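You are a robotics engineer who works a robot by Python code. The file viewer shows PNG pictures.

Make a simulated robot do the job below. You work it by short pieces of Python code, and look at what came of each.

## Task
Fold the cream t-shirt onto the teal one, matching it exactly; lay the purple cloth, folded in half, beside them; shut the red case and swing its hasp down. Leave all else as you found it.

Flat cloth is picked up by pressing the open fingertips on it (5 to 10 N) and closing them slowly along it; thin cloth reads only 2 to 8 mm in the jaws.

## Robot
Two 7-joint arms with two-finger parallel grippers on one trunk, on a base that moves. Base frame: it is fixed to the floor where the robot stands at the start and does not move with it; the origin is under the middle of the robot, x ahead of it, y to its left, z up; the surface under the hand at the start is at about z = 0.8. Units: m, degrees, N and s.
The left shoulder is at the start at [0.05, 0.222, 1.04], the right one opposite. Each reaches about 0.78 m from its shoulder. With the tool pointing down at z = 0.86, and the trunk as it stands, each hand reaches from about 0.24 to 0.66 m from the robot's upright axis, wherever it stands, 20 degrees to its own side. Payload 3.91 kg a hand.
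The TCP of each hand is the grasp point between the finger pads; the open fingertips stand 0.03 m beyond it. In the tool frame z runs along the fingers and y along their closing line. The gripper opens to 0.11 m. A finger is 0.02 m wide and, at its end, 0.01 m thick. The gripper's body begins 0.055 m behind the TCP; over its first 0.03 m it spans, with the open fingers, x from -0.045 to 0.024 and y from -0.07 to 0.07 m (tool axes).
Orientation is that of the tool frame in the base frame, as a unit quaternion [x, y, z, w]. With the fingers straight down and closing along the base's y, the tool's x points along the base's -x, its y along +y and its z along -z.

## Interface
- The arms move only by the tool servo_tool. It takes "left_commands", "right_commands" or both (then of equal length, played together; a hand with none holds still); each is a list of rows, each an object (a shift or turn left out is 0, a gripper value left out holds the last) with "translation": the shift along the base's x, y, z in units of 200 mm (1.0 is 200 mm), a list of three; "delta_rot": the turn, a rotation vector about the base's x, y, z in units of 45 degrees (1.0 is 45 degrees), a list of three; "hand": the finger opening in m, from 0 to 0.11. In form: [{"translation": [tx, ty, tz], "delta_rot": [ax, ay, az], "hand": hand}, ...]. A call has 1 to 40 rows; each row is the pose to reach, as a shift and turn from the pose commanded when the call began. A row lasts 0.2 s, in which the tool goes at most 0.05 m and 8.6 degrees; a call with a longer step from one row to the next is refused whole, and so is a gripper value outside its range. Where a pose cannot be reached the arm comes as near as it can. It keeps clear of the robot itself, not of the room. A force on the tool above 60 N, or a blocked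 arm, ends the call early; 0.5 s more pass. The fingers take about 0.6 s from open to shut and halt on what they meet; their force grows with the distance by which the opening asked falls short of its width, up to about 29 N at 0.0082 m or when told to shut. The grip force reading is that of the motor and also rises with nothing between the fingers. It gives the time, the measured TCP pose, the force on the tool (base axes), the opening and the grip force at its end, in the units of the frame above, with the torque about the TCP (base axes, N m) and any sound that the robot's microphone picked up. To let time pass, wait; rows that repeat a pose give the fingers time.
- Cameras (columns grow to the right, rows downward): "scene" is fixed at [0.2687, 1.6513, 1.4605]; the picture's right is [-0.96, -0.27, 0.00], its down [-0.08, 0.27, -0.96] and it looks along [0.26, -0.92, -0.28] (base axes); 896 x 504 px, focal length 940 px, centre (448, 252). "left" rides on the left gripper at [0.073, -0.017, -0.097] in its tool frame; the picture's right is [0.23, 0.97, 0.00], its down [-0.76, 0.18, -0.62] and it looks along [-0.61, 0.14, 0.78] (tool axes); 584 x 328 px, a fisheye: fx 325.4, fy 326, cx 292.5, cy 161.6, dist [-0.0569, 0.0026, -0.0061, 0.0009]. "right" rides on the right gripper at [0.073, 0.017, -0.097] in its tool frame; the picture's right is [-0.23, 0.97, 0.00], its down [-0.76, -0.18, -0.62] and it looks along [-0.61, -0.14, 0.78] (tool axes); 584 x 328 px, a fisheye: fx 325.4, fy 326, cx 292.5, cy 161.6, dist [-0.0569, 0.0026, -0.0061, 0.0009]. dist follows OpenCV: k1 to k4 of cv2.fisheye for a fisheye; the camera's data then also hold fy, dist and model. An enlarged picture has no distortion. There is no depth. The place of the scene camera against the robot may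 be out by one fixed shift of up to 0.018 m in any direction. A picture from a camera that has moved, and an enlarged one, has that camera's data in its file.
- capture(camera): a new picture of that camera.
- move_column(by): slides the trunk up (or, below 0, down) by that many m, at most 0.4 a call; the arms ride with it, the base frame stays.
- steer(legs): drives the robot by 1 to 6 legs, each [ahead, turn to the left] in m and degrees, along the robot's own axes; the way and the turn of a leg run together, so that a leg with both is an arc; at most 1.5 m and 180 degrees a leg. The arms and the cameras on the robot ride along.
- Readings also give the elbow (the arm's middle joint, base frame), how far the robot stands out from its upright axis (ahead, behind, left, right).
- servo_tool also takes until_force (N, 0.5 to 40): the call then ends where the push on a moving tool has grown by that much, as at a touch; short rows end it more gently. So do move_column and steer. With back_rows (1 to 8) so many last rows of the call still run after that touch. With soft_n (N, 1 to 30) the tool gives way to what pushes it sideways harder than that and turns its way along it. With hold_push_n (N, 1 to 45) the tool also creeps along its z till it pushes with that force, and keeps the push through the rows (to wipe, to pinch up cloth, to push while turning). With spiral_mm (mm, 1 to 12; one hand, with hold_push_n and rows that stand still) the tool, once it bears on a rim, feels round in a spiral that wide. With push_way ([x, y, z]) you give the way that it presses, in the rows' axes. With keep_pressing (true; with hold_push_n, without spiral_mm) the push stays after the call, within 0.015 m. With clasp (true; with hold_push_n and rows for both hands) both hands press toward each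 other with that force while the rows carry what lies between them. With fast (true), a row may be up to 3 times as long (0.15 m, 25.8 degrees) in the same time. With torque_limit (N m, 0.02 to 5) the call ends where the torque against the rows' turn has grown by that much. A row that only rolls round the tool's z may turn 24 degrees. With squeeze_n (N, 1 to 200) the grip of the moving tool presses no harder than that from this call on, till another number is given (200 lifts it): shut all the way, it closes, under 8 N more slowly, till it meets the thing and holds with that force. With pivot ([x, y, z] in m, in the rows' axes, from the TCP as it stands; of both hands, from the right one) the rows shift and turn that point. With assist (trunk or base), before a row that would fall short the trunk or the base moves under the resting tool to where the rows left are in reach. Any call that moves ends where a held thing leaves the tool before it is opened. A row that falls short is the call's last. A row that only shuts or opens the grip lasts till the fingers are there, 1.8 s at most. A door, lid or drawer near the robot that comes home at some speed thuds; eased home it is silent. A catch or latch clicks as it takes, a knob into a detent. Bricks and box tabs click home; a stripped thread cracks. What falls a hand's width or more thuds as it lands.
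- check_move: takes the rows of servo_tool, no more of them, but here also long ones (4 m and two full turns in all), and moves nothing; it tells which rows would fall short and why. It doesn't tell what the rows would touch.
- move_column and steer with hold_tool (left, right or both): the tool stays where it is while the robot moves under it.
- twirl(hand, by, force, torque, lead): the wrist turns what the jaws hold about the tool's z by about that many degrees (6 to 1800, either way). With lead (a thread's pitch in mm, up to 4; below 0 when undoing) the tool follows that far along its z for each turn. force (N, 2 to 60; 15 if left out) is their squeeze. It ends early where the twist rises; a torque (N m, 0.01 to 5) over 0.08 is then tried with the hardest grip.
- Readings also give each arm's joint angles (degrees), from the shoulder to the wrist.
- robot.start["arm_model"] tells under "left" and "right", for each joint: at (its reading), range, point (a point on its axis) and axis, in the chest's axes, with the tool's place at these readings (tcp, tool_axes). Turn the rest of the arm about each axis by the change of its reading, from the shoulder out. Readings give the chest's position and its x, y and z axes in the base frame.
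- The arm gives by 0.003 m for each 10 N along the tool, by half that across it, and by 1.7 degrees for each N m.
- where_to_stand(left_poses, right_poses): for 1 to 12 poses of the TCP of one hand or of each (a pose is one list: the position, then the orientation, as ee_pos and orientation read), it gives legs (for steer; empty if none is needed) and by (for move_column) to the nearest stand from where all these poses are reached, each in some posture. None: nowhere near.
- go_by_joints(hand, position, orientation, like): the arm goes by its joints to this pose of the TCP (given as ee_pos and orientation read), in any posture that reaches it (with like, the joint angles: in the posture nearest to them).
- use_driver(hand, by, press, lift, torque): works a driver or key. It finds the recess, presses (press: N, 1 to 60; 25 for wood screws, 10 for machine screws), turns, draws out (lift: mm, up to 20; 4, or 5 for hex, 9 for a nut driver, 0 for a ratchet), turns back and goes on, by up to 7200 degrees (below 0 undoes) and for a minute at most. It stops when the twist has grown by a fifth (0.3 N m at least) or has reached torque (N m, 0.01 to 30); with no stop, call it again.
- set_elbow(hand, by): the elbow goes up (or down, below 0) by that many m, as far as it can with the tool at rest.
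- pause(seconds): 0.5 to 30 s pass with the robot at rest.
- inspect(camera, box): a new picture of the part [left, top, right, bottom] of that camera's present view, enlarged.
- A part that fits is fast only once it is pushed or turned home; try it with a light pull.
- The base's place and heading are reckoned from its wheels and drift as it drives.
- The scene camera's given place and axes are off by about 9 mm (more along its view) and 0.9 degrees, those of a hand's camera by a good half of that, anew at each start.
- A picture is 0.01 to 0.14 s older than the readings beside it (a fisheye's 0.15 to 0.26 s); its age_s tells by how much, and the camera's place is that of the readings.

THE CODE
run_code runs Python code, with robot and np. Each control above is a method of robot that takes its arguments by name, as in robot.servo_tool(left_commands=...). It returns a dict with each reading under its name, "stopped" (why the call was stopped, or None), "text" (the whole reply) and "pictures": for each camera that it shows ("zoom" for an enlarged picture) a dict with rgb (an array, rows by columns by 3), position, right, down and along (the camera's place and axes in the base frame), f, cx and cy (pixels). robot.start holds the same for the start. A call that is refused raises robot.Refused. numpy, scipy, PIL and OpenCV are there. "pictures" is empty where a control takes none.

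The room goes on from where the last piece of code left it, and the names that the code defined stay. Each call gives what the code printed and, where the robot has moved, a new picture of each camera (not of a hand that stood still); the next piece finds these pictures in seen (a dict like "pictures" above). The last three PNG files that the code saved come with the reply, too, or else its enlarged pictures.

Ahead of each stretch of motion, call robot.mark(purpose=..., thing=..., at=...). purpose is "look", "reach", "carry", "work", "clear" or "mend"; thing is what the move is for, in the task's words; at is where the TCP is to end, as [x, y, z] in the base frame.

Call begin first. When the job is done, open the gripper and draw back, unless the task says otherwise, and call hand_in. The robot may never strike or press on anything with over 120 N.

Request:
begin()

```text
The code runs in /workdir/runs/start0.
clock: 0.0
left_ee_pos: [0.4765, -0.0242, 0.95]
left_orientation: [0.0, 1.0, 0.0, 0.0]
left_ft_force: [0.0, 0.0, 0.0]
left_ft_torque: [0.0, 0.0, 0.0]
left_grip_width: 0.11
left_grasp_force: 0.2
left_joint angles: [100.9, 4.9, -86.4, 70.0, -81.3, 97.9, -114.0]
left_elbow: [0.343, 0.228, 1.097]
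right_ee_pos: [0.3475, -0.3991, 0.9425]
right_orientation: [0.0, 1.0, 0.0, 0.0]
right_ft_force: [0.0, 0.0, 0.0]
right_ft_torque: [0.0, 0.0, 0.0]
right_grip_width: 0.11
right_grasp_force: 0.1
right_joint angles: [-5.2, 108.2, 11.4, 112.6, 109.0, -88.3, 25.0]
right_elbow: [0.078, -0.504, 1.135]
trunk travel left (down, up): [-0.282, 0.201]
robot x, y, heading: [0.0007, -0.0017, -0.2]
stands out: [0.52, 0.29, 0.29, 0.57]
chest position: [0.0, 0.0, 1.0398]
chest axes: [[1.0, 0.0, 0.0], [0.0, 1.0, 0.0], [0.0, 0.0, 1.0]]
at 0 s; pictures: scene, right, left
```

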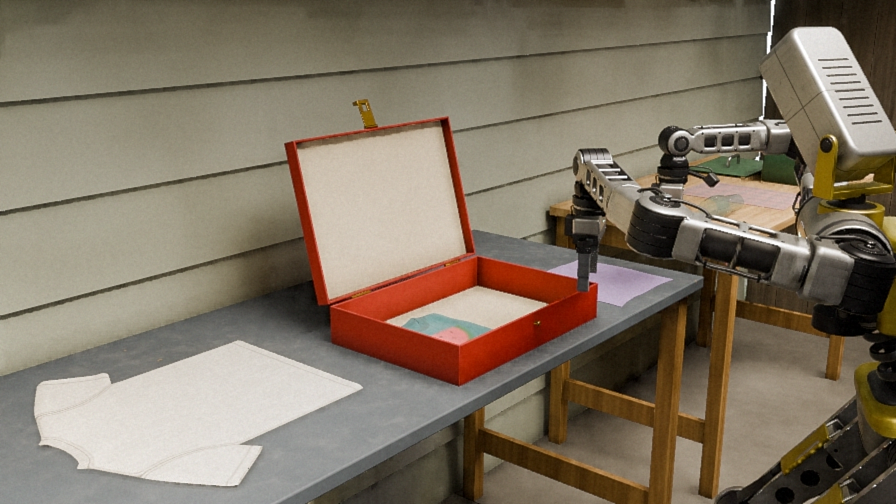

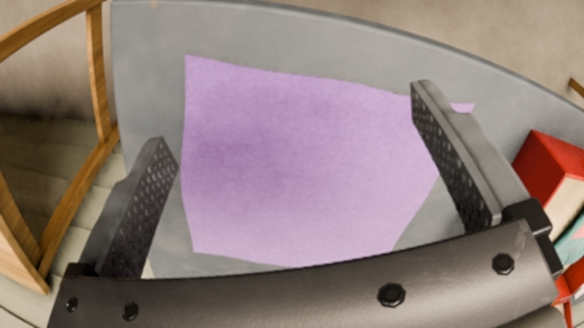

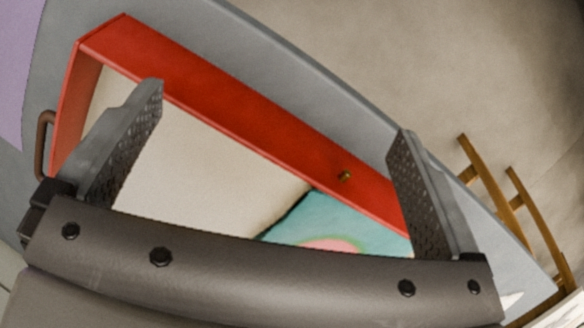

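```python
import numpy as np, cv2, json
from PIL import Image
s=robot.start
print(s.keys())
for k,p in s['pictures'].items():
    print(k,{a:(b if a!='rgb' else b.shape) for a,b in p.items()})
print(s['arm_model'])
r=robot.inspect(camera='scene',box=[270,90,630,400]); Image.fromarray(r['pictures']['zoom']['rgb']).save('a.png')
print({a:(b if a!='rgb' else b.shape) for a,b in r['pictures']['zoom'].items()})
r=robot.inspect(camera='scene',box=[20,320,380,504]); Image.fromarray(r['pictures']['zoom']['rgb']).save('b.png')
r=robot.inspect(camera='scene',box=[370,270,570,380]); Image.fromarray(r['pictures']['zoom']['rgb']).save('c.png')
```

```text
dict_keys(['stopped', 'text', 'clock', 'left_ee_pos', 'left_orientation', 'left_ft_force', 'left_ft_torque', 'left_grip_width', 'left_grasp_force', 'left_joint angles', 'left_elbow', 'right_ee_pos', 'right_orientation', 'right_ft_force', 'right_ft_torque', 'right_grip_width', 'right_grasp_force', 'right_joint angles', 'right_elbow', 'trunk travel left (down, up)', 'robot x, y, heading', 'stands out', 'chest position', 'chest axes', 'pictures', 'arm_model'])
scene {'position': array([0.2687, 1.6513, 1.4605]), 'right': array([-0.9619, -0.2734,  0.    ]), 'down': array([-0.0761,  0.2678, -0.9605]), 'along': array([ 0.2626, -0.9238, -0.2784]), 'f': 940.5, 'cx': 448.0, 'cy': 252.0, 'age_s': 0.022, 'rgb': (504, 896, 3)}
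right {'position': array([ 0.2744, -0.3816,  1.0397]), 'right': array([ 2.282e-01,  9.736e-01, -3.000e-04]), 'down': array([ 0.7615, -0.1783,  0.6233]), 'along': array([ 0.6067, -0.1424, -0.7821]), 'f': 325.4, 'cx': 292.5, 'cy': 161.6, 'fy': 326.0, 'dist': array([-0.0569,  0.0026, -0.0061,  0.0009]), 'model': 'fisheye', 'age_s': 0.169, 'rgb': (328, 584, 3)}
left {'position': array([ 0.4037, -0.0421,  1.046 ]), 'right': array([-2.265e-01,  9.740e-01,  1.000e-04]), 'down': array([0.7619, 0.1771, 0.623 ]), 'along': array([ 0.6068,  0.1411, -0.7822]), 'f': 325.4, 'cx': 292.5, 'cy': 161.6, 'fy': 326.0, 'dist': array([-0.0569,  0.0026, -0.0061,  0.0009]), 'model': 'fisheye', 'age_s': 0.167, 'rgb': (328, 584, 3)}
{'left': {'at': [100.9, 4.95, -86.41, 70.01, -81.27, 97.91, -113.96], 'range': [[-66.0, 170.0], [-23.0, 147.0], [-147.0, 147.0], [2.0, 144.0], [-164.0, 164.0], [-115.0, 115.0], [-172.0, 172.0]], 'point': [[0.05, 0.1578, 0.0], [0.05, 0.2222, 0.0], [0.1373, 0.2299, 0.0168], [0.3426, 0.228, 0.0576], [0.3976, 0.153, 0.0733], [0.4765, -0.0242, 0.1002], [0.4765, -0.0242, 0.0452]], 'axis': [[0.0, -1.0, 0.0], [-0.1891, 0.0, 0.982], [-0.9783, -0.0862, -0.1884], [0.1941, -0.0624, -0.979], [-0.4027, 0.9049, -0.1375], [0.9136, 0.4066, 0.0002], [-0.0001, -0.0002, 1.0]], 'slides': [False, False, False, False, False, False, False], 'tcp': [0.4765, -0.0242, -0.0898], 'tool_axes': [[-1.0, -0.0006, -0.0001], [-0.0006, 1.0, 0.0002], [0.0001, 0.0002, -1.0]]}, 'right': {'at': [-5.2, 108.25, 11.37, 112.62, 108.99, -88.27, 24.96], 'range': [[-66.0, 170.0], [-23.0, 147.0], [-147.0, 147.0], [2.0, 144.0], [-164.0, 164.0], [-115.0, 115.0], [-172.0, 172.0]], 'point': [[0.05, -0.1578, 0.0], [0.05, -0.2222, 0.0], [0.0525, -0.307, 0.0278], [0.0783, -0.5036, 0.0948], [0.17, -0.4818, 0.0985], [0.3474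, -0.3991, 0.0927], [0.3474, -0.3991, 0.0377]], 'axis': [[0.0, -1.0, 0.0], [-0.9959, 0.0, 0.0906], [0.0284, -0.9497, 0.3119], [-0.112, 0.307, 0.9451], [0.906, 0.4222, -0.0298], [0.4224, -0.9064, 0.0001], [0.0003, 0.0, -1.0]], 'slides': [False, False, False, False, False, False, False], 'tcp': [0.3475, -0.3991, -0.0973], 'tool_axes': [[-1.0, -0.0004, -0.0003], [-0.0004, 1.0, 0.0], [0.0003, 0.0, -1.0]]}}
{'position': array([0.2687, 1.6513, 1.4605]), 'right': array([-0.9619, -0.2734,  0.    ]), 'down': array([-0.0761,  0.2678, -0.9605]), 'along': array([ 0.2626, -0.9238, -0.2784]), 'f': 1529.0, 'cx': 444.7, 'cy': 263.4, 'age_s': 0.022, 'rgb': (504, 896, 3)}
at 0 s; pictures: a.png, b.png, c.png
```

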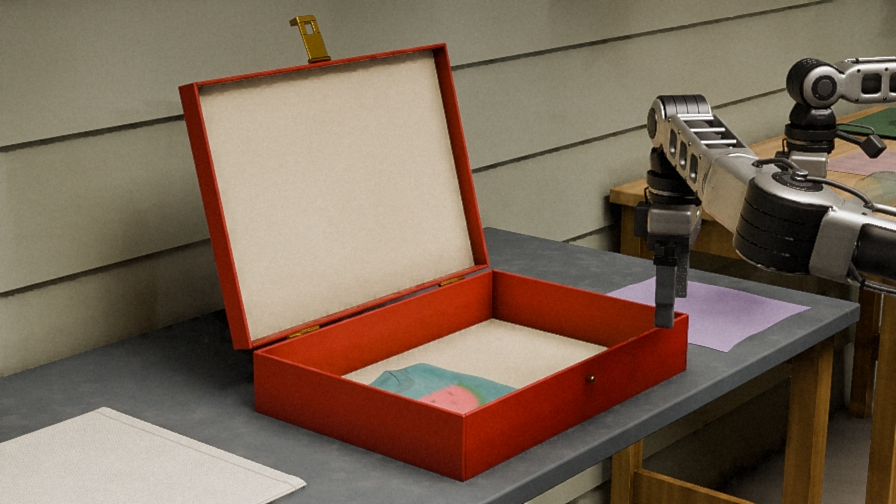

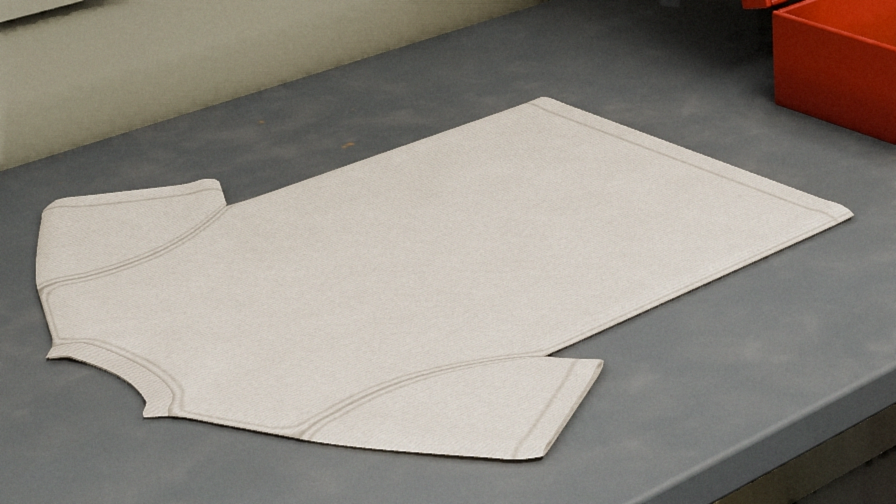

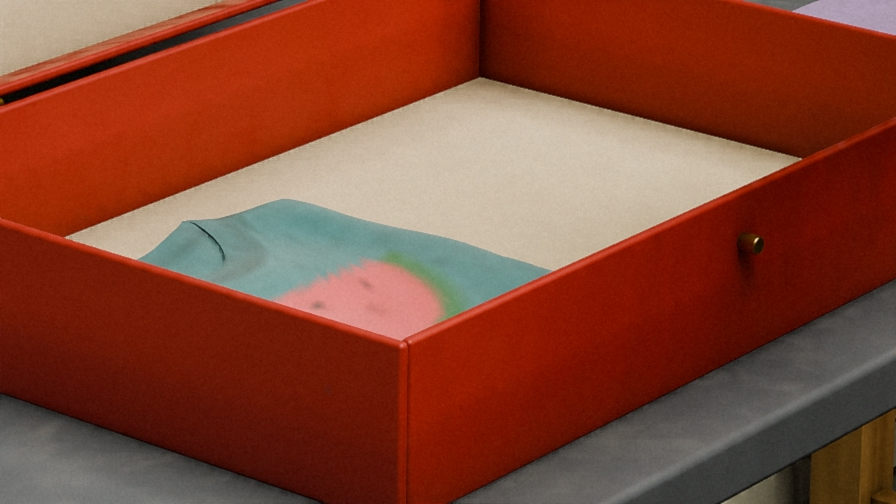

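```python
from scipy.spatial.transform import Rotation as Rot
np.set_printoptions(precision=4,suppress=True,linewidth=150)
def ray(p,u,v):
    if p.get('model')=='fisheye':
        K=np.array([[p['f'],0,p['cx']],[0,p['fy'],p['cy']],[0,0,1.]])
        x=(u-p['cx'])/p['f']; y=(v-p['cy'])/p['fy']
        td=np.hypot(x,y); k=p['dist']; t=td
        for _ in range(20):
            t=t-(t*(1+k[0]*t**2+k[1]*t**4+k[2]*t**6+k[3]*t**8)-td)/(1+3*k[0]*t**2+5*k[1]*t**4+7*k[2]*t**6+9*k[3]*t**8)
        s_=np.sin(t)/max(td,1e-9)
        d=x*s_*p['right']+y*s_*p['down']+np.cos(t)*p['along']
    else:
        d=(u-p['cx'])/p['f']*p['right']+(v-p['cy'])/p.get('fy',p['f'])*p['down']+p['along']
    return d/np.linalg.norm(d)
def bp(p,u,v,z=0.8):
    d=ray(p,u,v); o=np.array(p['position']); return o+d*(z-o[2])/d[2]
def proj(p,P):
    P=np.atleast_2d(P)-p['position']
    x=P@p['right'];y=P@p['down'];z=P@p['along']
    if p.get('model')=='fisheye':
        r=np.hypot(x,y); t=np.arctan2(r,z); k=p['dist']
        td=t*(1+k[0]*t**2+k[1]*t**4+k[2]*t**6+k[3]*t**8)
        s_=td/np.maximum(r,1e-9)
        uv=np.stack([p['cx']+p['f']*x*s_,p['cy']+p['fy']*y*s_],-1)
        uv[t>1.4]=-1000
        return uv
    uv=np.stack([p['cx']+p['f']*x/z,p['cy']+p.get('fy',p['f'])*y/z],-1); uv[z<=0]=-1000
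    return uv
def tri(obs):
    A=np.zeros((3,3));b=np.zeros(3)
    for p,u,v in obs:
        d=ray(p,u,v);M=np.eye(3)-np.outer(d,d);A+=M;b+=M@p['position']
    X=np.linalg.solve(A,b)
    return X,[np.linalg.norm(np.cross(X-p['position'],ray(p,u,v))) for p,u,v in obs]
S=s['pictures']['scene'];L0=s['pictures']['left'];R0=s['pictures']['right']
for n,uv in dict(tab_corner=(703,277),tab_front=(300,492),tab_back=(0,376),tab_back2=(474,230),hemFar=(240,341),hemNear=(362,387),pitFar=(111,384),pitNear=(241,444),slvNear1=(263,446),slvNear2=(238,485),slvFar1=(108,374),slvFar2=(38,385),neckFar=(39,444),neckNear=(78,469),caseFL=(459,386),caseBL=(331,342),caseFR=(597,317),purp1=(673,279),purp2=(621,306),purp3=(548,270)).items():
    print(n,bp(S,*uv))
for n,uv in dict(p1=(186,54),p2=(474,104),p3=(193,251),t=(112,0)).items(): print(n,bp(R0,*uv))
print(tri([(S,673,279),(R0,186,54)]),tri([(S,621,306),(R0,474,104)]))
print(tri([(S,597,284),(L0,125,13)]),tri([(S,597,284),(L0,79,41)]),tri([(S,538,323),(L0,345,176)]))
for k in ['left','right']:
    Image.fromarray(s['pictures'][k]['rgb']).resize((1168,656),Image.LANCZOS).save(k+'.png')
```

```text
tab_corner [ 0.2682 -0.5019  0.8   ]
tab_front [0.7665 0.6263 0.8   ]
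tab_back [1.4277 0.4148 0.8   ]
tab_back2 [ 0.8824 -0.7685  0.8   ]
hemFar [1.106  0.1525 0.8   ]
hemNear [0.8076 0.2862 0.8   ]
pitFar [1.2223 0.3913 0.8   ]
pitNear [0.9073 0.5252 0.8   ]
slvNear1 [0.8732 0.522  0.8   ]
slvNear2 [0.8552 0.6326 0.8   ]
slvFar1 [1.2529 0.3561 0.8   ]
slvFar2 [1.3389 0.4287 0.8   ]
neckFar [1.1949 0.6069 0.8   ]
neckNear [1.0923 0.6547 0.8   ]
caseFL [0.6513 0.2375 0.8   ]
caseBL [0.9375 0.11   0.8   ]
caseFR [ 0.4698 -0.1659  0.8   ]
purp1 [ 0.3341 -0.4675  0.8   ]
purp2 [ 0.4297 -0.2472  0.8   ]
purp3 [ 0.6223 -0.4579  0.8   ]
p1 [ 0.3338 -0.4832  0.8   ]
p2 [ 0.4319 -0.2433  0.8   ]
p3 [ 0.577  -0.5874  0.8   ]
t [ 0.2642 -0.5296  0.8   ]
(array([ 0.3349, -0.4855,  0.7945]), [np.float64(0.0002800987655652099), np.float64(0.0002800987655651737)]) (array([ 0.4301, -0.2442,  0.8014]), [np.float64(0.0007664655869843697), np.float64(0.0007664655869841791)])
(array([ 0.4598, -0.1282,  0.8804]), [np.float64(0.009110687574582494), np.float64(0.009110687574582542)]) (array([ 0.4736, -0.1699,  0.8693]), [np.float64(0.00034988057415914775), np.float64(0.00034988057415921307)]) (array([0.5564, 0.0367, 0.8523]), [np.float64(0.001878661970184018), np.float64(0.0018786619701841388)])
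at 0 s; pictures: left.png, right.png
```

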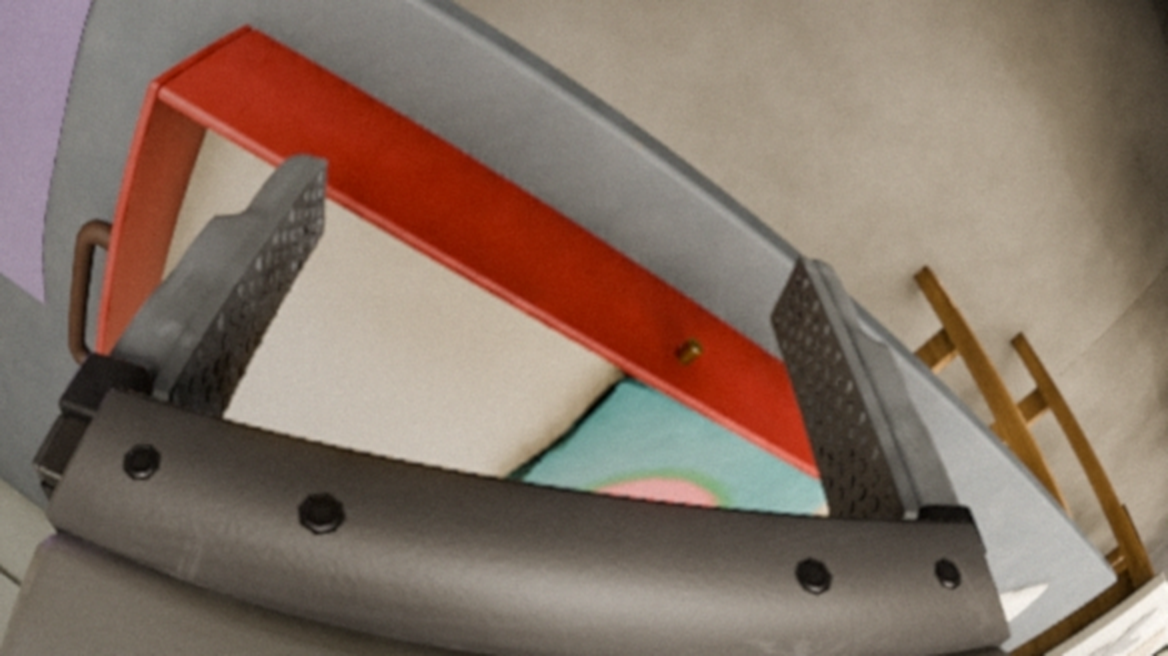

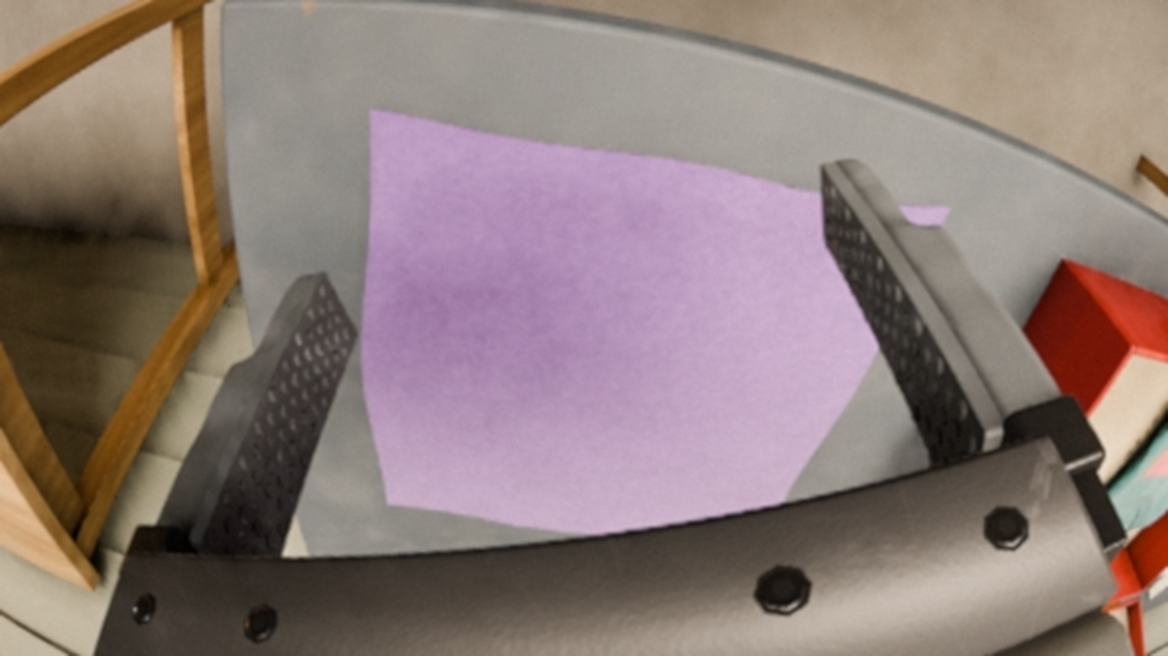

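```python
TH=np.radians(-23.8)
U=np.array([np.cos(TH),np.sin(TH),0]);V=np.array([-np.sin(TH),np.cos(TH),0]);Z=np.array([0,0,1.])
RT=np.stack([U,V,Z],1)  # table->base
def T(P): return np.asarray(P)@RT
def B(P): return np.asarray(P)@RT.T
def topview(p,ur,vr,z=0.8,res=0.001,grid=0.05,img=None):
    us=np.arange(ur[1],ur[0],-res);vs=np.arange(vr[1],vr[0],-res)
    UU,VV=np.meshgrid(us,vs,indexing='ij')
    P=B(np.stack([UU.ravel(),VV.ravel(),np.full(UU.size,z)],1))
    uv=proj(p,P).reshape(UU.shape+(2,)).astype(np.float32)
    im=cv2.remap(p['rgb'] if img is None else img,uv[...,0],uv[...,1],cv2.INTER_CUBIC)
    im=np.ascontiguousarray(im)
    if grid:
        ov=im.copy()
        for g in np.arange(np.ceil(ur[0]/grid)*grid,ur[1],grid):
            y=int(round((ur[1]-g)/res)); cv2.line(ov,(0,y),(im.shape[1],y),(255,255,0),1); cv2.putText(im,'%.2f'%g,(2,y-2),0,0.4,(255,255,255),1); cv2.putText(ov,'%.2f'%g,(2,y-2),0,0.4,(255,255,255),1)
        for g in np.arange(np.ceil(vr[0]/grid)*grid,vr[1],grid):
            x=int(round((vr[1]-g)/res)); cv2.line(ov,(x,0),(x,im.shape[0]),(255,255,0),1); cv2.putText(im,'%.2f'%g,(x+2,12),0,0.4,(255,255,255),1); cv2.putText(ov,'%.2f'%g,(x+2,12),0,0.4,(255,255,255),1)
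        im=cv2.addWeighted(im,0.75,ov,0.25,0)
    return im
def save(im,n): Image.fromarray(im).save(n)
save(topview(S,(0.35,1.25),(-0.45,1.25),res=0.00125,grid=0.1),'a.png')
zs=robot.inspect(camera='scene',box=[20,320,380,504])['pictures']['zoom']
save(topview(zs,(0.42,1.15),(0.5,1.15),res=0.0008),'b.png')
zc=robot.inspect(camera='scene',box=[370,270,570,380])['pictures']['zoom']
save(topview(zc,(0.48,0.85),(0.0,0.5),z=0.815,res=0.0006),'c.png')
```

```text
at 0 s; pictures: a.png, b.png, c.png
```

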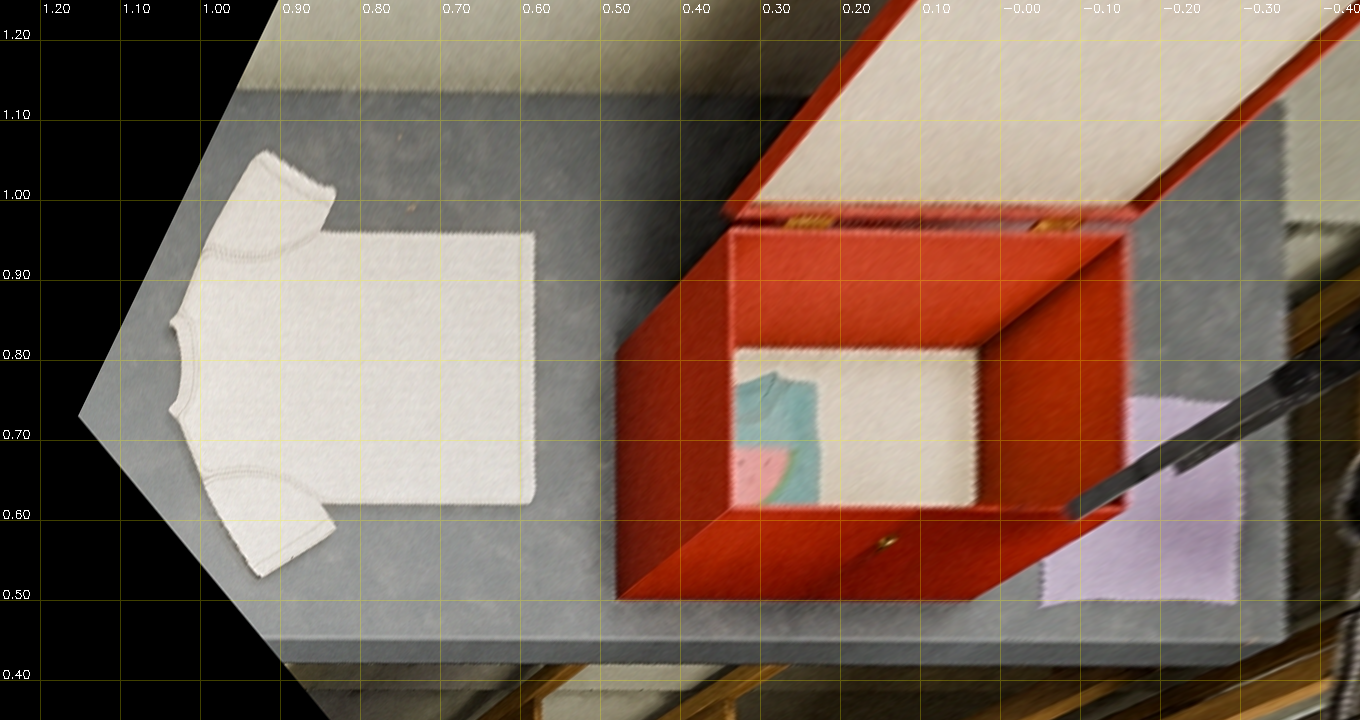

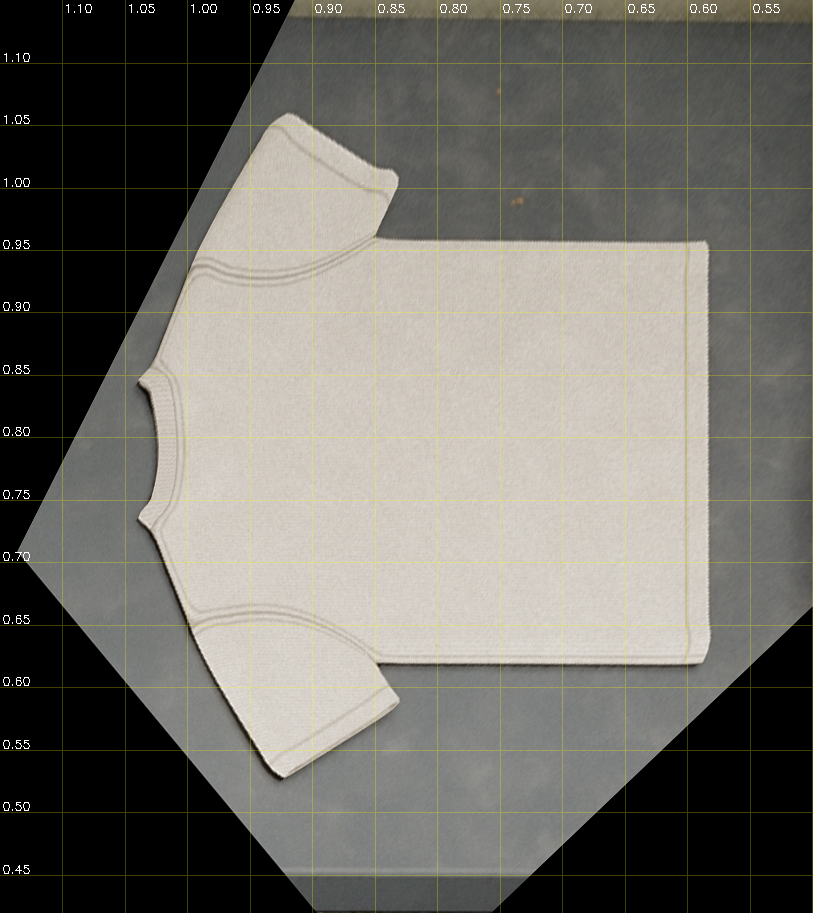

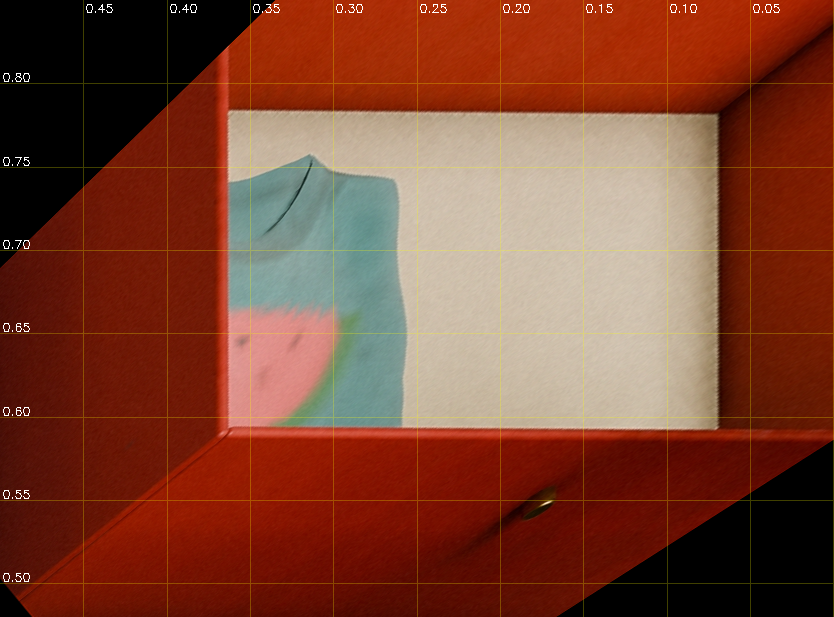

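```python
z1=robot.inspect(camera='scene',box=[440,250,896,504])['pictures']['zoom']; save(z1['rgb'],'a.png')
z2=robot.inspect(camera='scene',box=[310,85,430,150])['pictures']['zoom']; save(z2['rgb'],'b.png')
z3=robot.inspect(camera='left',box=[400,100,584,328])['pictures']['zoom']; save(z3['rgb'],'c.png')
for n,uv in dict(a=(473,497),b=(557,441),c=(708,495)).items(): print(n,T(bp(S,*uv,z=0)))
for n,uv in dict(a=(461,136),b=(509,169)).items(): print(n,T(bp(L0,*uv,z=0)))
print('table left corner',T(bp(L0,557,289)))
print([m for m in dir(robot) if not m.startswith('_')])
```

```text
a [ 1.0889 -0.3159  0.    ]
b [ 1.0918 -0.7668  0.    ]
c [ 0.5623 -0.767   0.    ]
a [0.5031 1.1218 0.    ]
b [0.4227 1.5449 0.    ]
table left corner [0.4588 1.1482 0.8   ]
['Refused', 'start']
at 0 s; pictures: a.png, b.png, c.png
```

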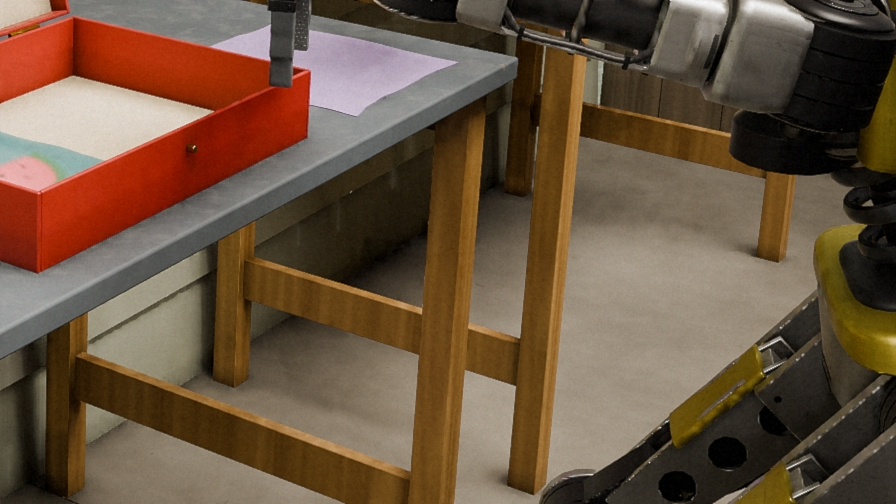

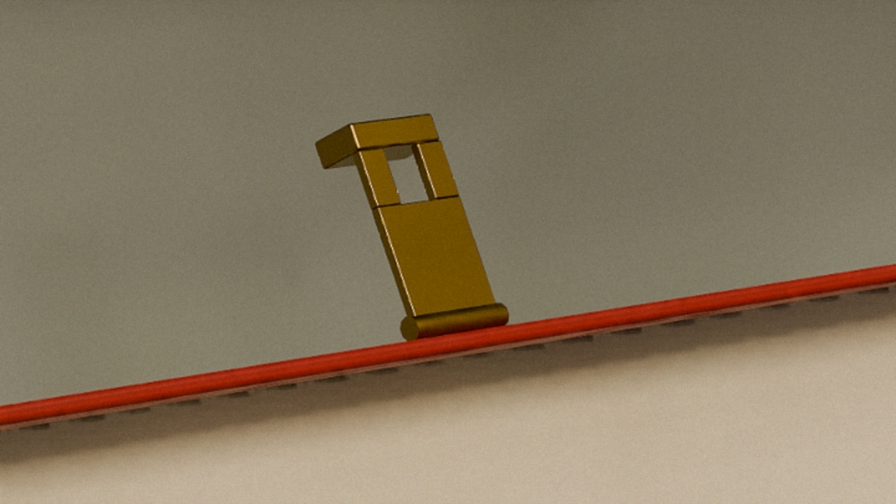

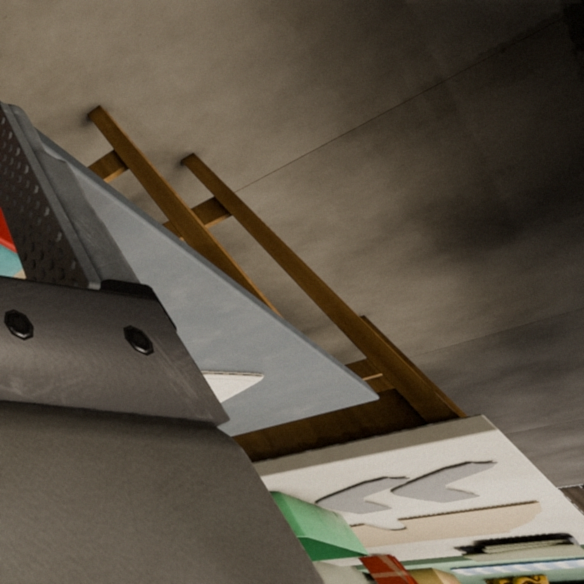

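```python
def bpy(p,u,v,y):
    d=ray(p,u,v);o=p['position'];return o+d*(y-o[1])/d[1]
for n,uv in dict(hipfront=(814,240),hiplow=(818,290),link=(700,385),knee=(543,495),hipL=(870,365)).items():
    print(n,[bpy(z1,*uv,y) for y in (-0.1,0,0.1)])
AM=s['arm_model']
def fk(side,q,full=False):
    m=AM[side];R=np.eye(3);t=np.zeros(3);pts=[]
    for i in range(7):
        a=np.array(m['axis'][i]);a=a/np.linalg.norm(a);p=np.array(m['point'][i])
        pts.append(R@p+t)
        Ri=Rot.from_rotvec(a*np.radians(q[i]-m['at'][i])).as_matrix()
        t=R@(p-Ri@p)+t;R=R@Ri
    P=R@np.array(m['tcp'])+t;A=R@np.array(m['tool_axes']).T
    return (P,A,np.array(pts)) if full else (P,A)
print(fk('left',s['left_joint angles']))
# lid geometry
def bpv(p,u,v,vv):
    d=T(ray(p,u,v));o=T(p['position']);return o+d*(vv-o[1])/d[1]
def bpu(p,u,v,uu):
    d=T(ray(p,u,v));o=T(p['position']);return o+d*(uu-o[0])/d[0]
za=robot.inspect(camera='scene',box=[270,90,630,400])['pictures']['zoom']
FL=T(bp(za,463,481));print('FL',FL,'BL',T(bp(za,256,411)),'FR',T(bp(za,686,371)))
for n,uv in dict(topFL=(463,416),topBL=(254,351),lidHinge=(250,347),lidHingeOut=(233,348),lidTopIn=(194,84),lidTopOut=(180,87)).items(): print(n,bpv(za,*uv,FL[1]))
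print('lid top right',bpv(za,444,45,0.04))
print('pin',bpu(za,588,379,FL[0]))
for n,uv in dict(hinge=(455,322),tip=(393,119),slot0=(416,201),slot1=(400,146)).items(): print(n,bpv(z2,*uv,0.26))
```

```text
hipfront [array([-0.0134, -0.1   ,  0.7683]), array([0.0027, 0.    , 0.8078]), array([0.0188, 0.1   , 0.8474])]
hiplow [array([-0.0225, -0.1   ,  0.7183]), array([-0.0059,  0.    ,  0.7607]), array([0.0107, 0.1   , 0.803 ])]
link [array([ 0.0719, -0.1   ,  0.6053]), array([0.0831, 0.    , 0.6541]), array([0.0944, 0.1   , 0.703 ])]
knee [array([ 0.2087, -0.1   ,  0.4618]), array([0.2122, 0.    , 0.5188]), array([0.2156, 0.1   , 0.5759])]
hipL [array([-0.0763, -0.1   ,  0.6475]), array([-0.0566,  0.    ,  0.694 ]), array([-0.0369,  0.1   ,  0.7404])]
(array([ 0.4764, -0.0246, -0.0898]), array([[-1.    ,  0.0007,  0.0006],
       [ 0.0007,  1.    ,  0.0002],
       [-0.0006,  0.0002, -1.    ]]))
FL [0.5001 0.4794 0.8   ] BL [0.8091 0.4806 0.8   ] FR [0.494  0.0445 0.8   ]
topFL [0.5004 0.4794 0.8725]
topBL [0.8101 0.4794 0.8734]
lidHinge [0.8166 0.4794 0.8768]
lidHingeOut [0.8457 0.4794 0.8691]
lidTopIn [0.8929 0.4794 1.1742]
lidTopOut [0.9171 0.4794 1.1682]
lid top right [0.8904 0.04   1.1707]
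pin [0.5001 0.2529 0.8479]
hinge [0.909  0.26   1.1744]
tip [0.9306 0.26   1.2273]
slot0 [0.9226 0.26   1.2059]
slot1 [0.9282 0.26   1.2202]
at 0 s; pictures: 010_zoom.png
```

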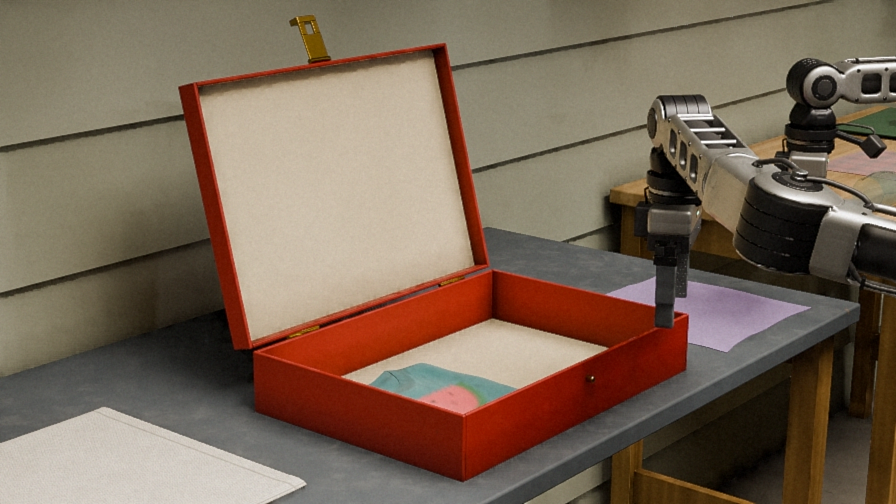

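```python
from scipy.spatial.transform import Slerp
from scipy.interpolate import PchipInterpolator
last=dict(s)
cmd={h:[np.array(s[h+'_ee_pos']),Rot.from_quat(s[h+'_orientation'])] for h in ('left','right')}
grip={'left':0.11,'right':0.11}
R0d=Rot.from_quat([0,1,0,0])
def ori(yaw=0,tu=0,tv=0):
    # yaw in table frame; tu: fingers lean toward +u (deg); tv: fingers lean toward +v
    r=Rot.from_rotvec(Z*(TH+np.radians(yaw)))*R0d
    return Rot.from_rotvec(np.radians(-tu)*V+np.radians(tv)*U)*r
def sync(r,hands=('left','right')):
    global last
    last=r
    for h in hands: cmd[h]=[np.array(r[h+'_ee_pos']),Rot.from_quat(r[h+'_orientation'])]
def tip(h,r=None):
    r=r or last
    return T(np.array(r[h+'_ee_pos'])+Rot.from_quat(r[h+'_orientation']).apply([0,0,0.03]))
def show(r):
    print('stopped:',r.get('stopped'),'t',r['clock'],'base',T(list(r['robot x, y, heading'][:2])+[0])[:2],round(r['robot x, y, heading'][2]-np.degrees(TH),1),'chest z',r['chest position'][2])
    for h in ('left','right'):
        if h+'_ee_pos' in r:
            print(h,'tcp',T(r[h+'_ee_pos']),'tip',tip(h,r),'zdir',T(Rot.from_quat(r[h+'_orientation']).apply([0,0,1])).round(2),'F',T(r[h+'_ft_force']).round(1),'w',r[h+'_grip_width'],'gf',r[h+'_grasp_force'],'q',r[h+'_joint angles'],'elb',T(r[h+'_elbow']).round(2))
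def mkrows(h,poses):
    # poses: list of (tip position in table frame, Rot, hand or None)
    p0,r0=cmd[h];rows=[]
    for P,R,g in poses:
        p=B(P)-R.apply([0,0,0.03])
        row={'translation':((p-p0)/0.2).tolist(),'delta_rot':((R*r0.inv()).as_rotvec()/np.radians(45)).tolist()}
        if g is not None: row['hand']=float(np.clip(g,0,0.11))
        rows.append(row)
    return rows
def cur(h): return (T(cmd[h][0]+cmd[h][1].apply([0,0,0.03])),cmd[h][1],grip[h])
def path(h,wps,n,ease=True,ts=None,start=None):
    # smooth path through waypoints (tip pos, Rot, hand)
    w=[start or cur(h)]
    for P,R,g in wps:
        w.append((np.array(P,float) if P is not None else w[-1][0],R if R is not None else w[-1][1],g if g is not None else w[-1][2]))
    if ts is None:
        d=[max(np.linalg.norm(w[i+1][0]-w[i][0])/0.05,(w[i+1][1]*w[i][1].inv()).magnitude()/np.radians(8.6),0.3) for i in range(len(w)-1)]
        ts=np.r_[0,np.cumsum(d)]
    else: ts=np.r_[0,ts]
    ts=ts/ts[-1]
    fp=PchipInterpolator(ts,np.array([x[0] for x in w]));fr=Slerp(ts,Rot.concatenate([x[1] for x in w]))
    t=np.arange(1,n+1)/n
    if ease: t=t-0.5*np.sin(2*np.pi*t)/(2*np.pi)
    t=np.clip(t,0,1)
    return [(fp(x),fr(x),float(np.interp(x,ts,[y[2] for y in w]))) for x in t]
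def go(L=None,R=None,check=False,**kw):
    a={}
    if L: a['left_commands']=mkrows('left',L)
    if R: a['right_commands']=mkrows('right',R)
    if check:
        r=robot.check_move(**a);print(r['text']);return r
    r=robot.servo_tool(**a,**kw)
    global last
    last={**last,**r}
    for h,ps in (('left',L),('right',R)):
        if ps:
            P,Ro,g=ps[-1]
            if g is not None: grip[h]=g
            p=B(P)-Ro.apply([0,0,0.03])
            if r['stopped'] or kw.get('hold_push_n') or kw.get('until_force') or kw.get('soft_n') or np.linalg.norm(p-np.array(r[h+'_ee_pos']))>0.004:
                cmd[h]=[np.array(r[h+'_ee_pos']),Rot.from_quat(r[h+'_orientation'])]
            else: cmd[h]=[p,Ro]
    show(last)
    ex=[l for l in r['text'].split('\n') if not any(l.startswith(k) for k in ('left_','right_','clock','trunk travel','robot x','stands','chest'))]
    print(' | '.join(ex))
    return r
def mark(purpose,thing,P): robot.mark(purpose=purpose,thing=thing,at=[float(x) for x in B(P)])
L=path('left',[(T([0.55,0.09,1.02]),None,None)],6)
R=path('right',[(T([0.36,-0.38,1.02]),None,None)],6)
go(L,R,check=True)
mark('look','teal t-shirt',T([0.55,0.09,1.05]))
r=go(L,R)
PL1=robot.capture(camera='left')['pictures']['left'];PR1=robot.capture(camera='right')['pictures']['right']
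save(topview(PL1,(0.45,0.85),(0.0,0.55),z=0.815,res=0.0006),'a.png')
save(topview(PR1,(0.42,0.85),(-0.4,0.15),z=0.8,res=0.0006),'b.png')
```

```text
every row is in reach
stopped: None t 1.6 base [ 0.0013 -0.0013] 23.6 chest z 1.0398
left tcp [0.4664 0.3046 1.0498] tip [0.4664 0.3046 1.0198] zdir [-0. -0. -1.] F [-0.1  0.3  1.3] w 0.11 gf 0.0 q [109.6, 8.9, -84.6, 46.2, -81.2, 109.4, -140.2] elb [0.2  0.36 1.14]
right tcp [ 0.4821 -0.2022  1.0501] tip [ 0.4821 -0.2022  1.0201] zdir [ 0.  0. -1.] F [1.1 0.6 0.6] w 0.11 gf 0.1 q [-7.2, 121.7, 22.9, 101.7, 123.9, -95.9, 22.0] elb [ 0.27 -0.4   1.2 ]
left joints allow a turn about the tool's z of: [30.0, -310.0] | right joints allow a turn about the tool's z of: [160.0, -200.0]
at 2 s; pictures: scene, right, left, a.png, b.png
```

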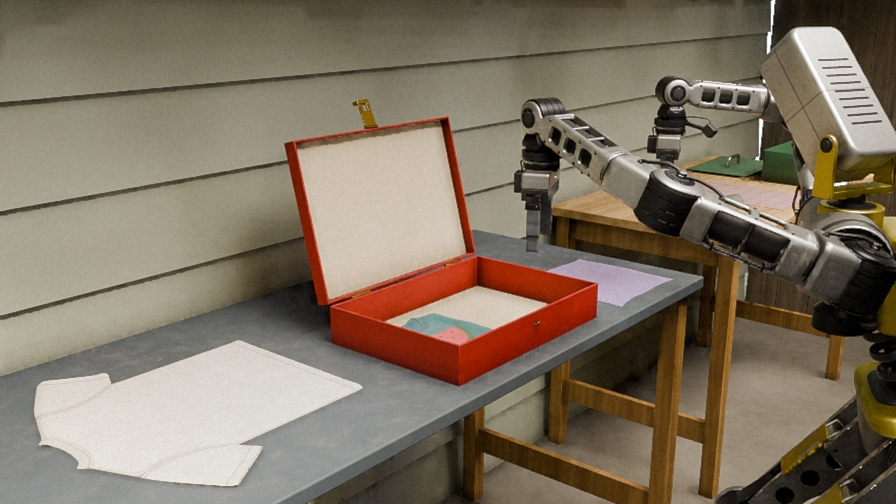

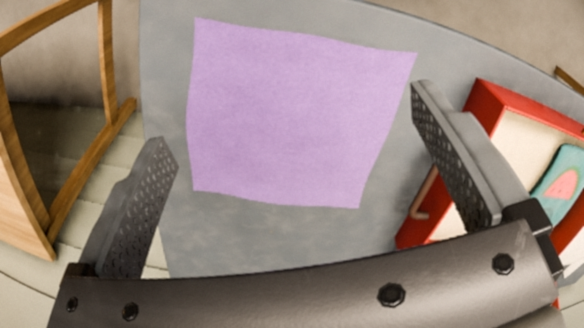

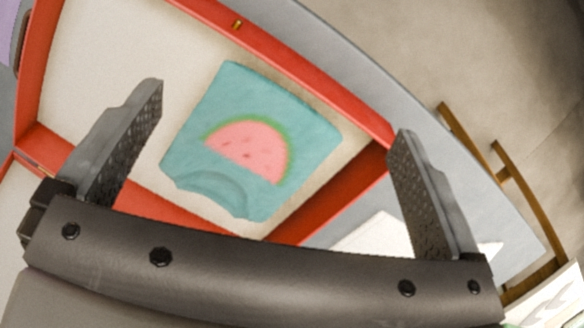

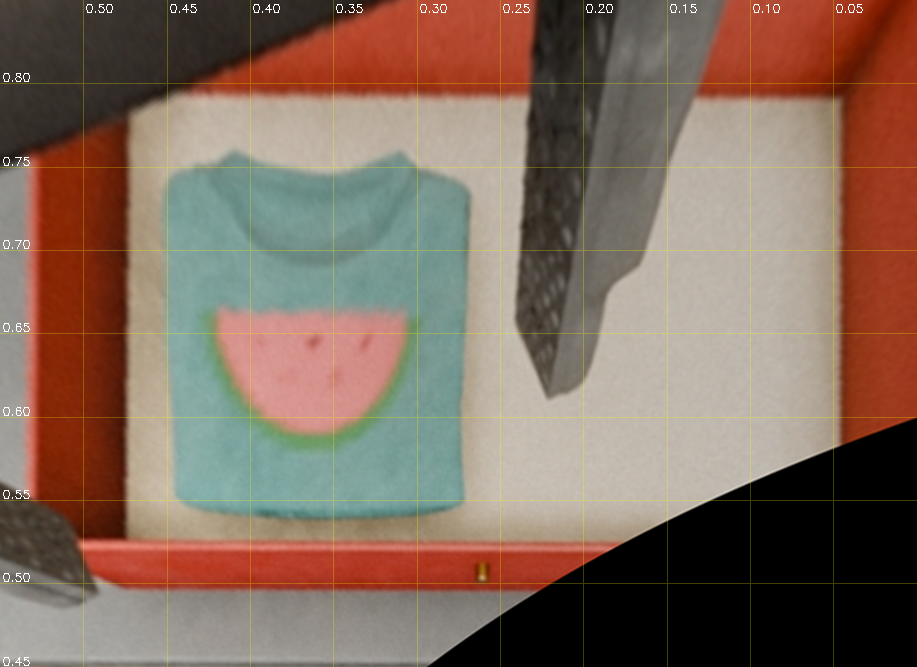

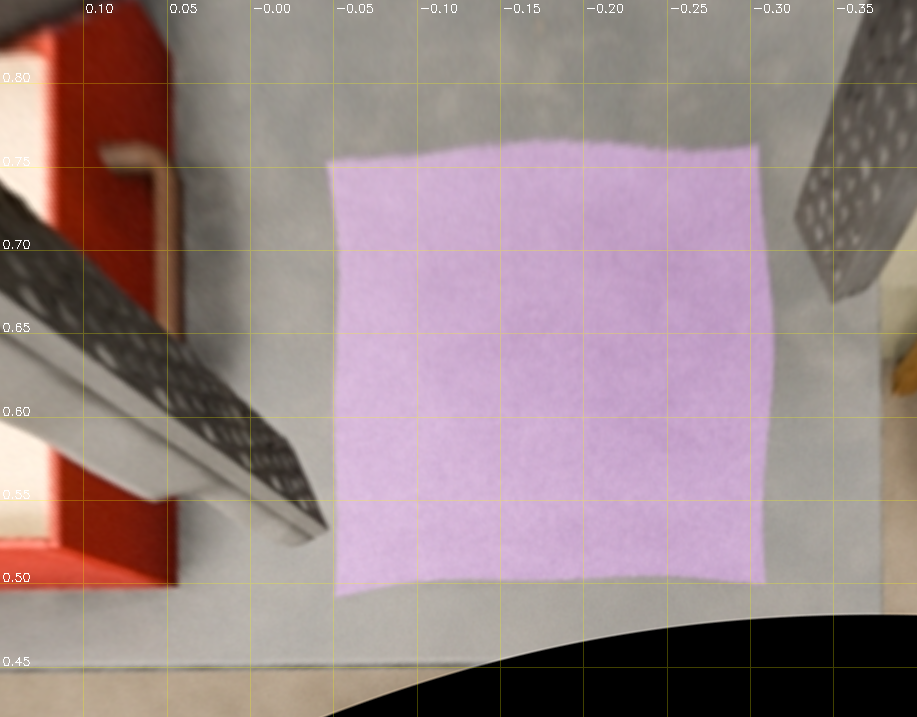

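```python
zl=robot.inspect(camera='left',box=[150,45,355,235])['pictures']['zoom'];save(zl['rgb'],'a.png')
zr=robot.inspect(camera='right',box=[490,120,584,240])['pictures']['zoom'];save(zr['rgb'],'b.png')
zs2=robot.inspect(camera='scene',box=[385,295,505,355])['pictures']['zoom'];save(zs2['rgb'],'c.png')
```

```text
at 2 s; pictures: a.png, b.png, c.png
```

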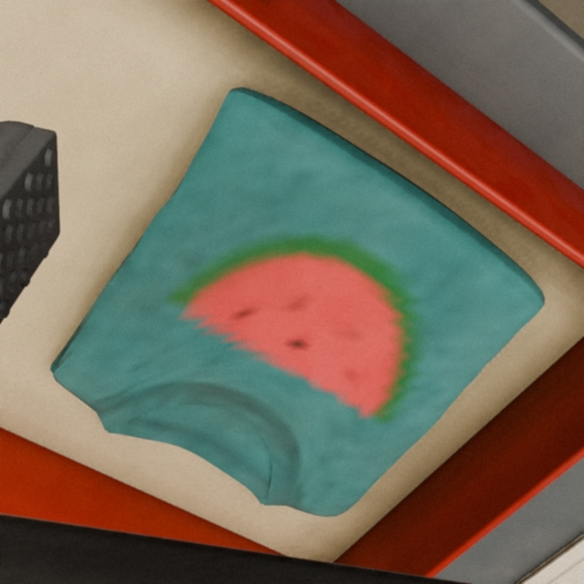

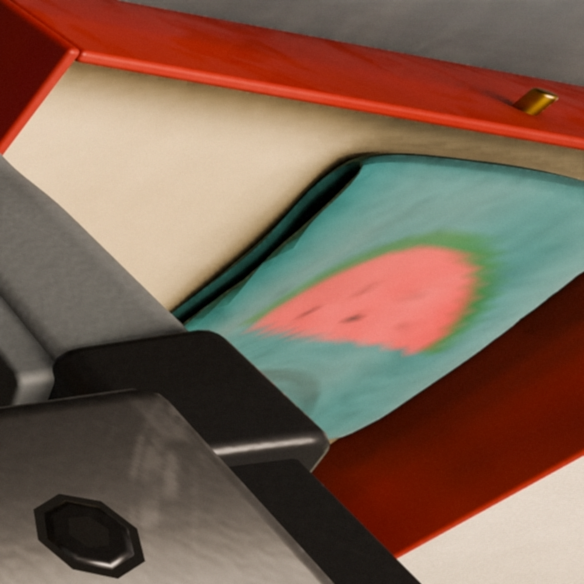

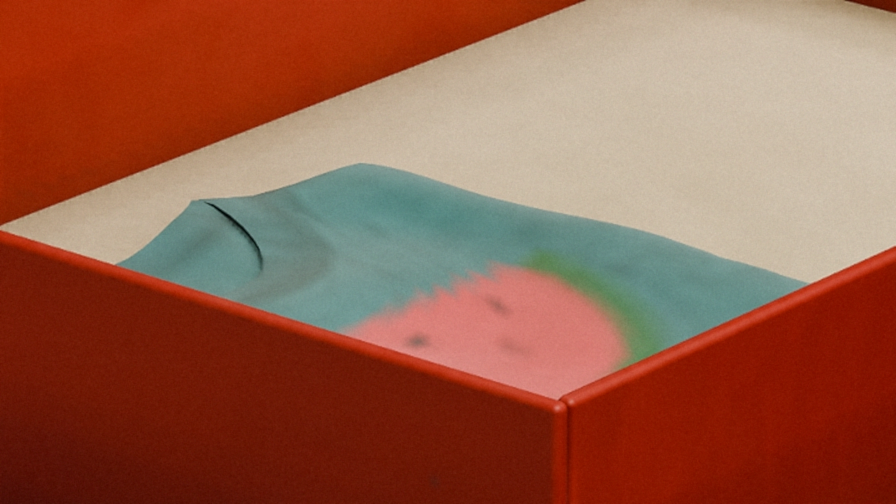

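```python
for n,o in dict(seedLR=[(zl,297,344),(zr,349,319)],seedLS=[(zl,297,344),(zs2,418,341)],seed2LR=[(zl,244,314),(zr,313,310)],corner=[(zl,236,90),(zr,358,158)],collar=[(zl,105,430),(zs2,195,201)],sh=[(zl,52,370),(zs2,360,163)]).items():
    X,e=tri(o);print(n,T(X),np.round(e,4))
print('purple corners',[ (T(tri([(R0,*a),(PR1,*b)])[0])) for a,b in (((186,54),(195,16)),((474,104),(417,53)),((193,251),(193,190)))])
print('case FR top',T(tri([(L0,79,41),(S,597,284)])[0]))
print('pin',T(tri([(L0,347,175),(PL1,238,23)])[0]))
save(topview(zl,(0.5,0.8),(0.22,0.5),z=0.822,res=0.0004,grid=0.02),'a.png')
zs=robot.inspect(camera='scene',box=[20,330,280,495])['pictures']['zoom'];save(zs['rgb'],'b.png')
```

```text
seedLR [0.634  0.3581 0.8303] [0.0003 0.0003]
seedLS [0.6412 0.3612 0.8188] [0.0013 0.0013]
seed2LR [0.6309 0.3282 0.8329] [0.0012 0.0012]
corner [0.5433 0.2738 0.8241] [0.0019 0.0019]
collar [0.7612 0.31   0.813 ] [0.0006 0.0006]
sh [0.7355 0.2706 0.8173] [0.0011 0.0011]
purple corners [array([ 0.4962, -0.3048,  0.8106]), array([ 0.4909, -0.0548,  0.808 ]), array([ 0.7593, -0.3036,  0.8037])]
case FR top [0.5019 0.0357 0.8693]
pin [0.4947 0.2609 0.851 ]
at 2 s; pictures: a.png, b.png
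```

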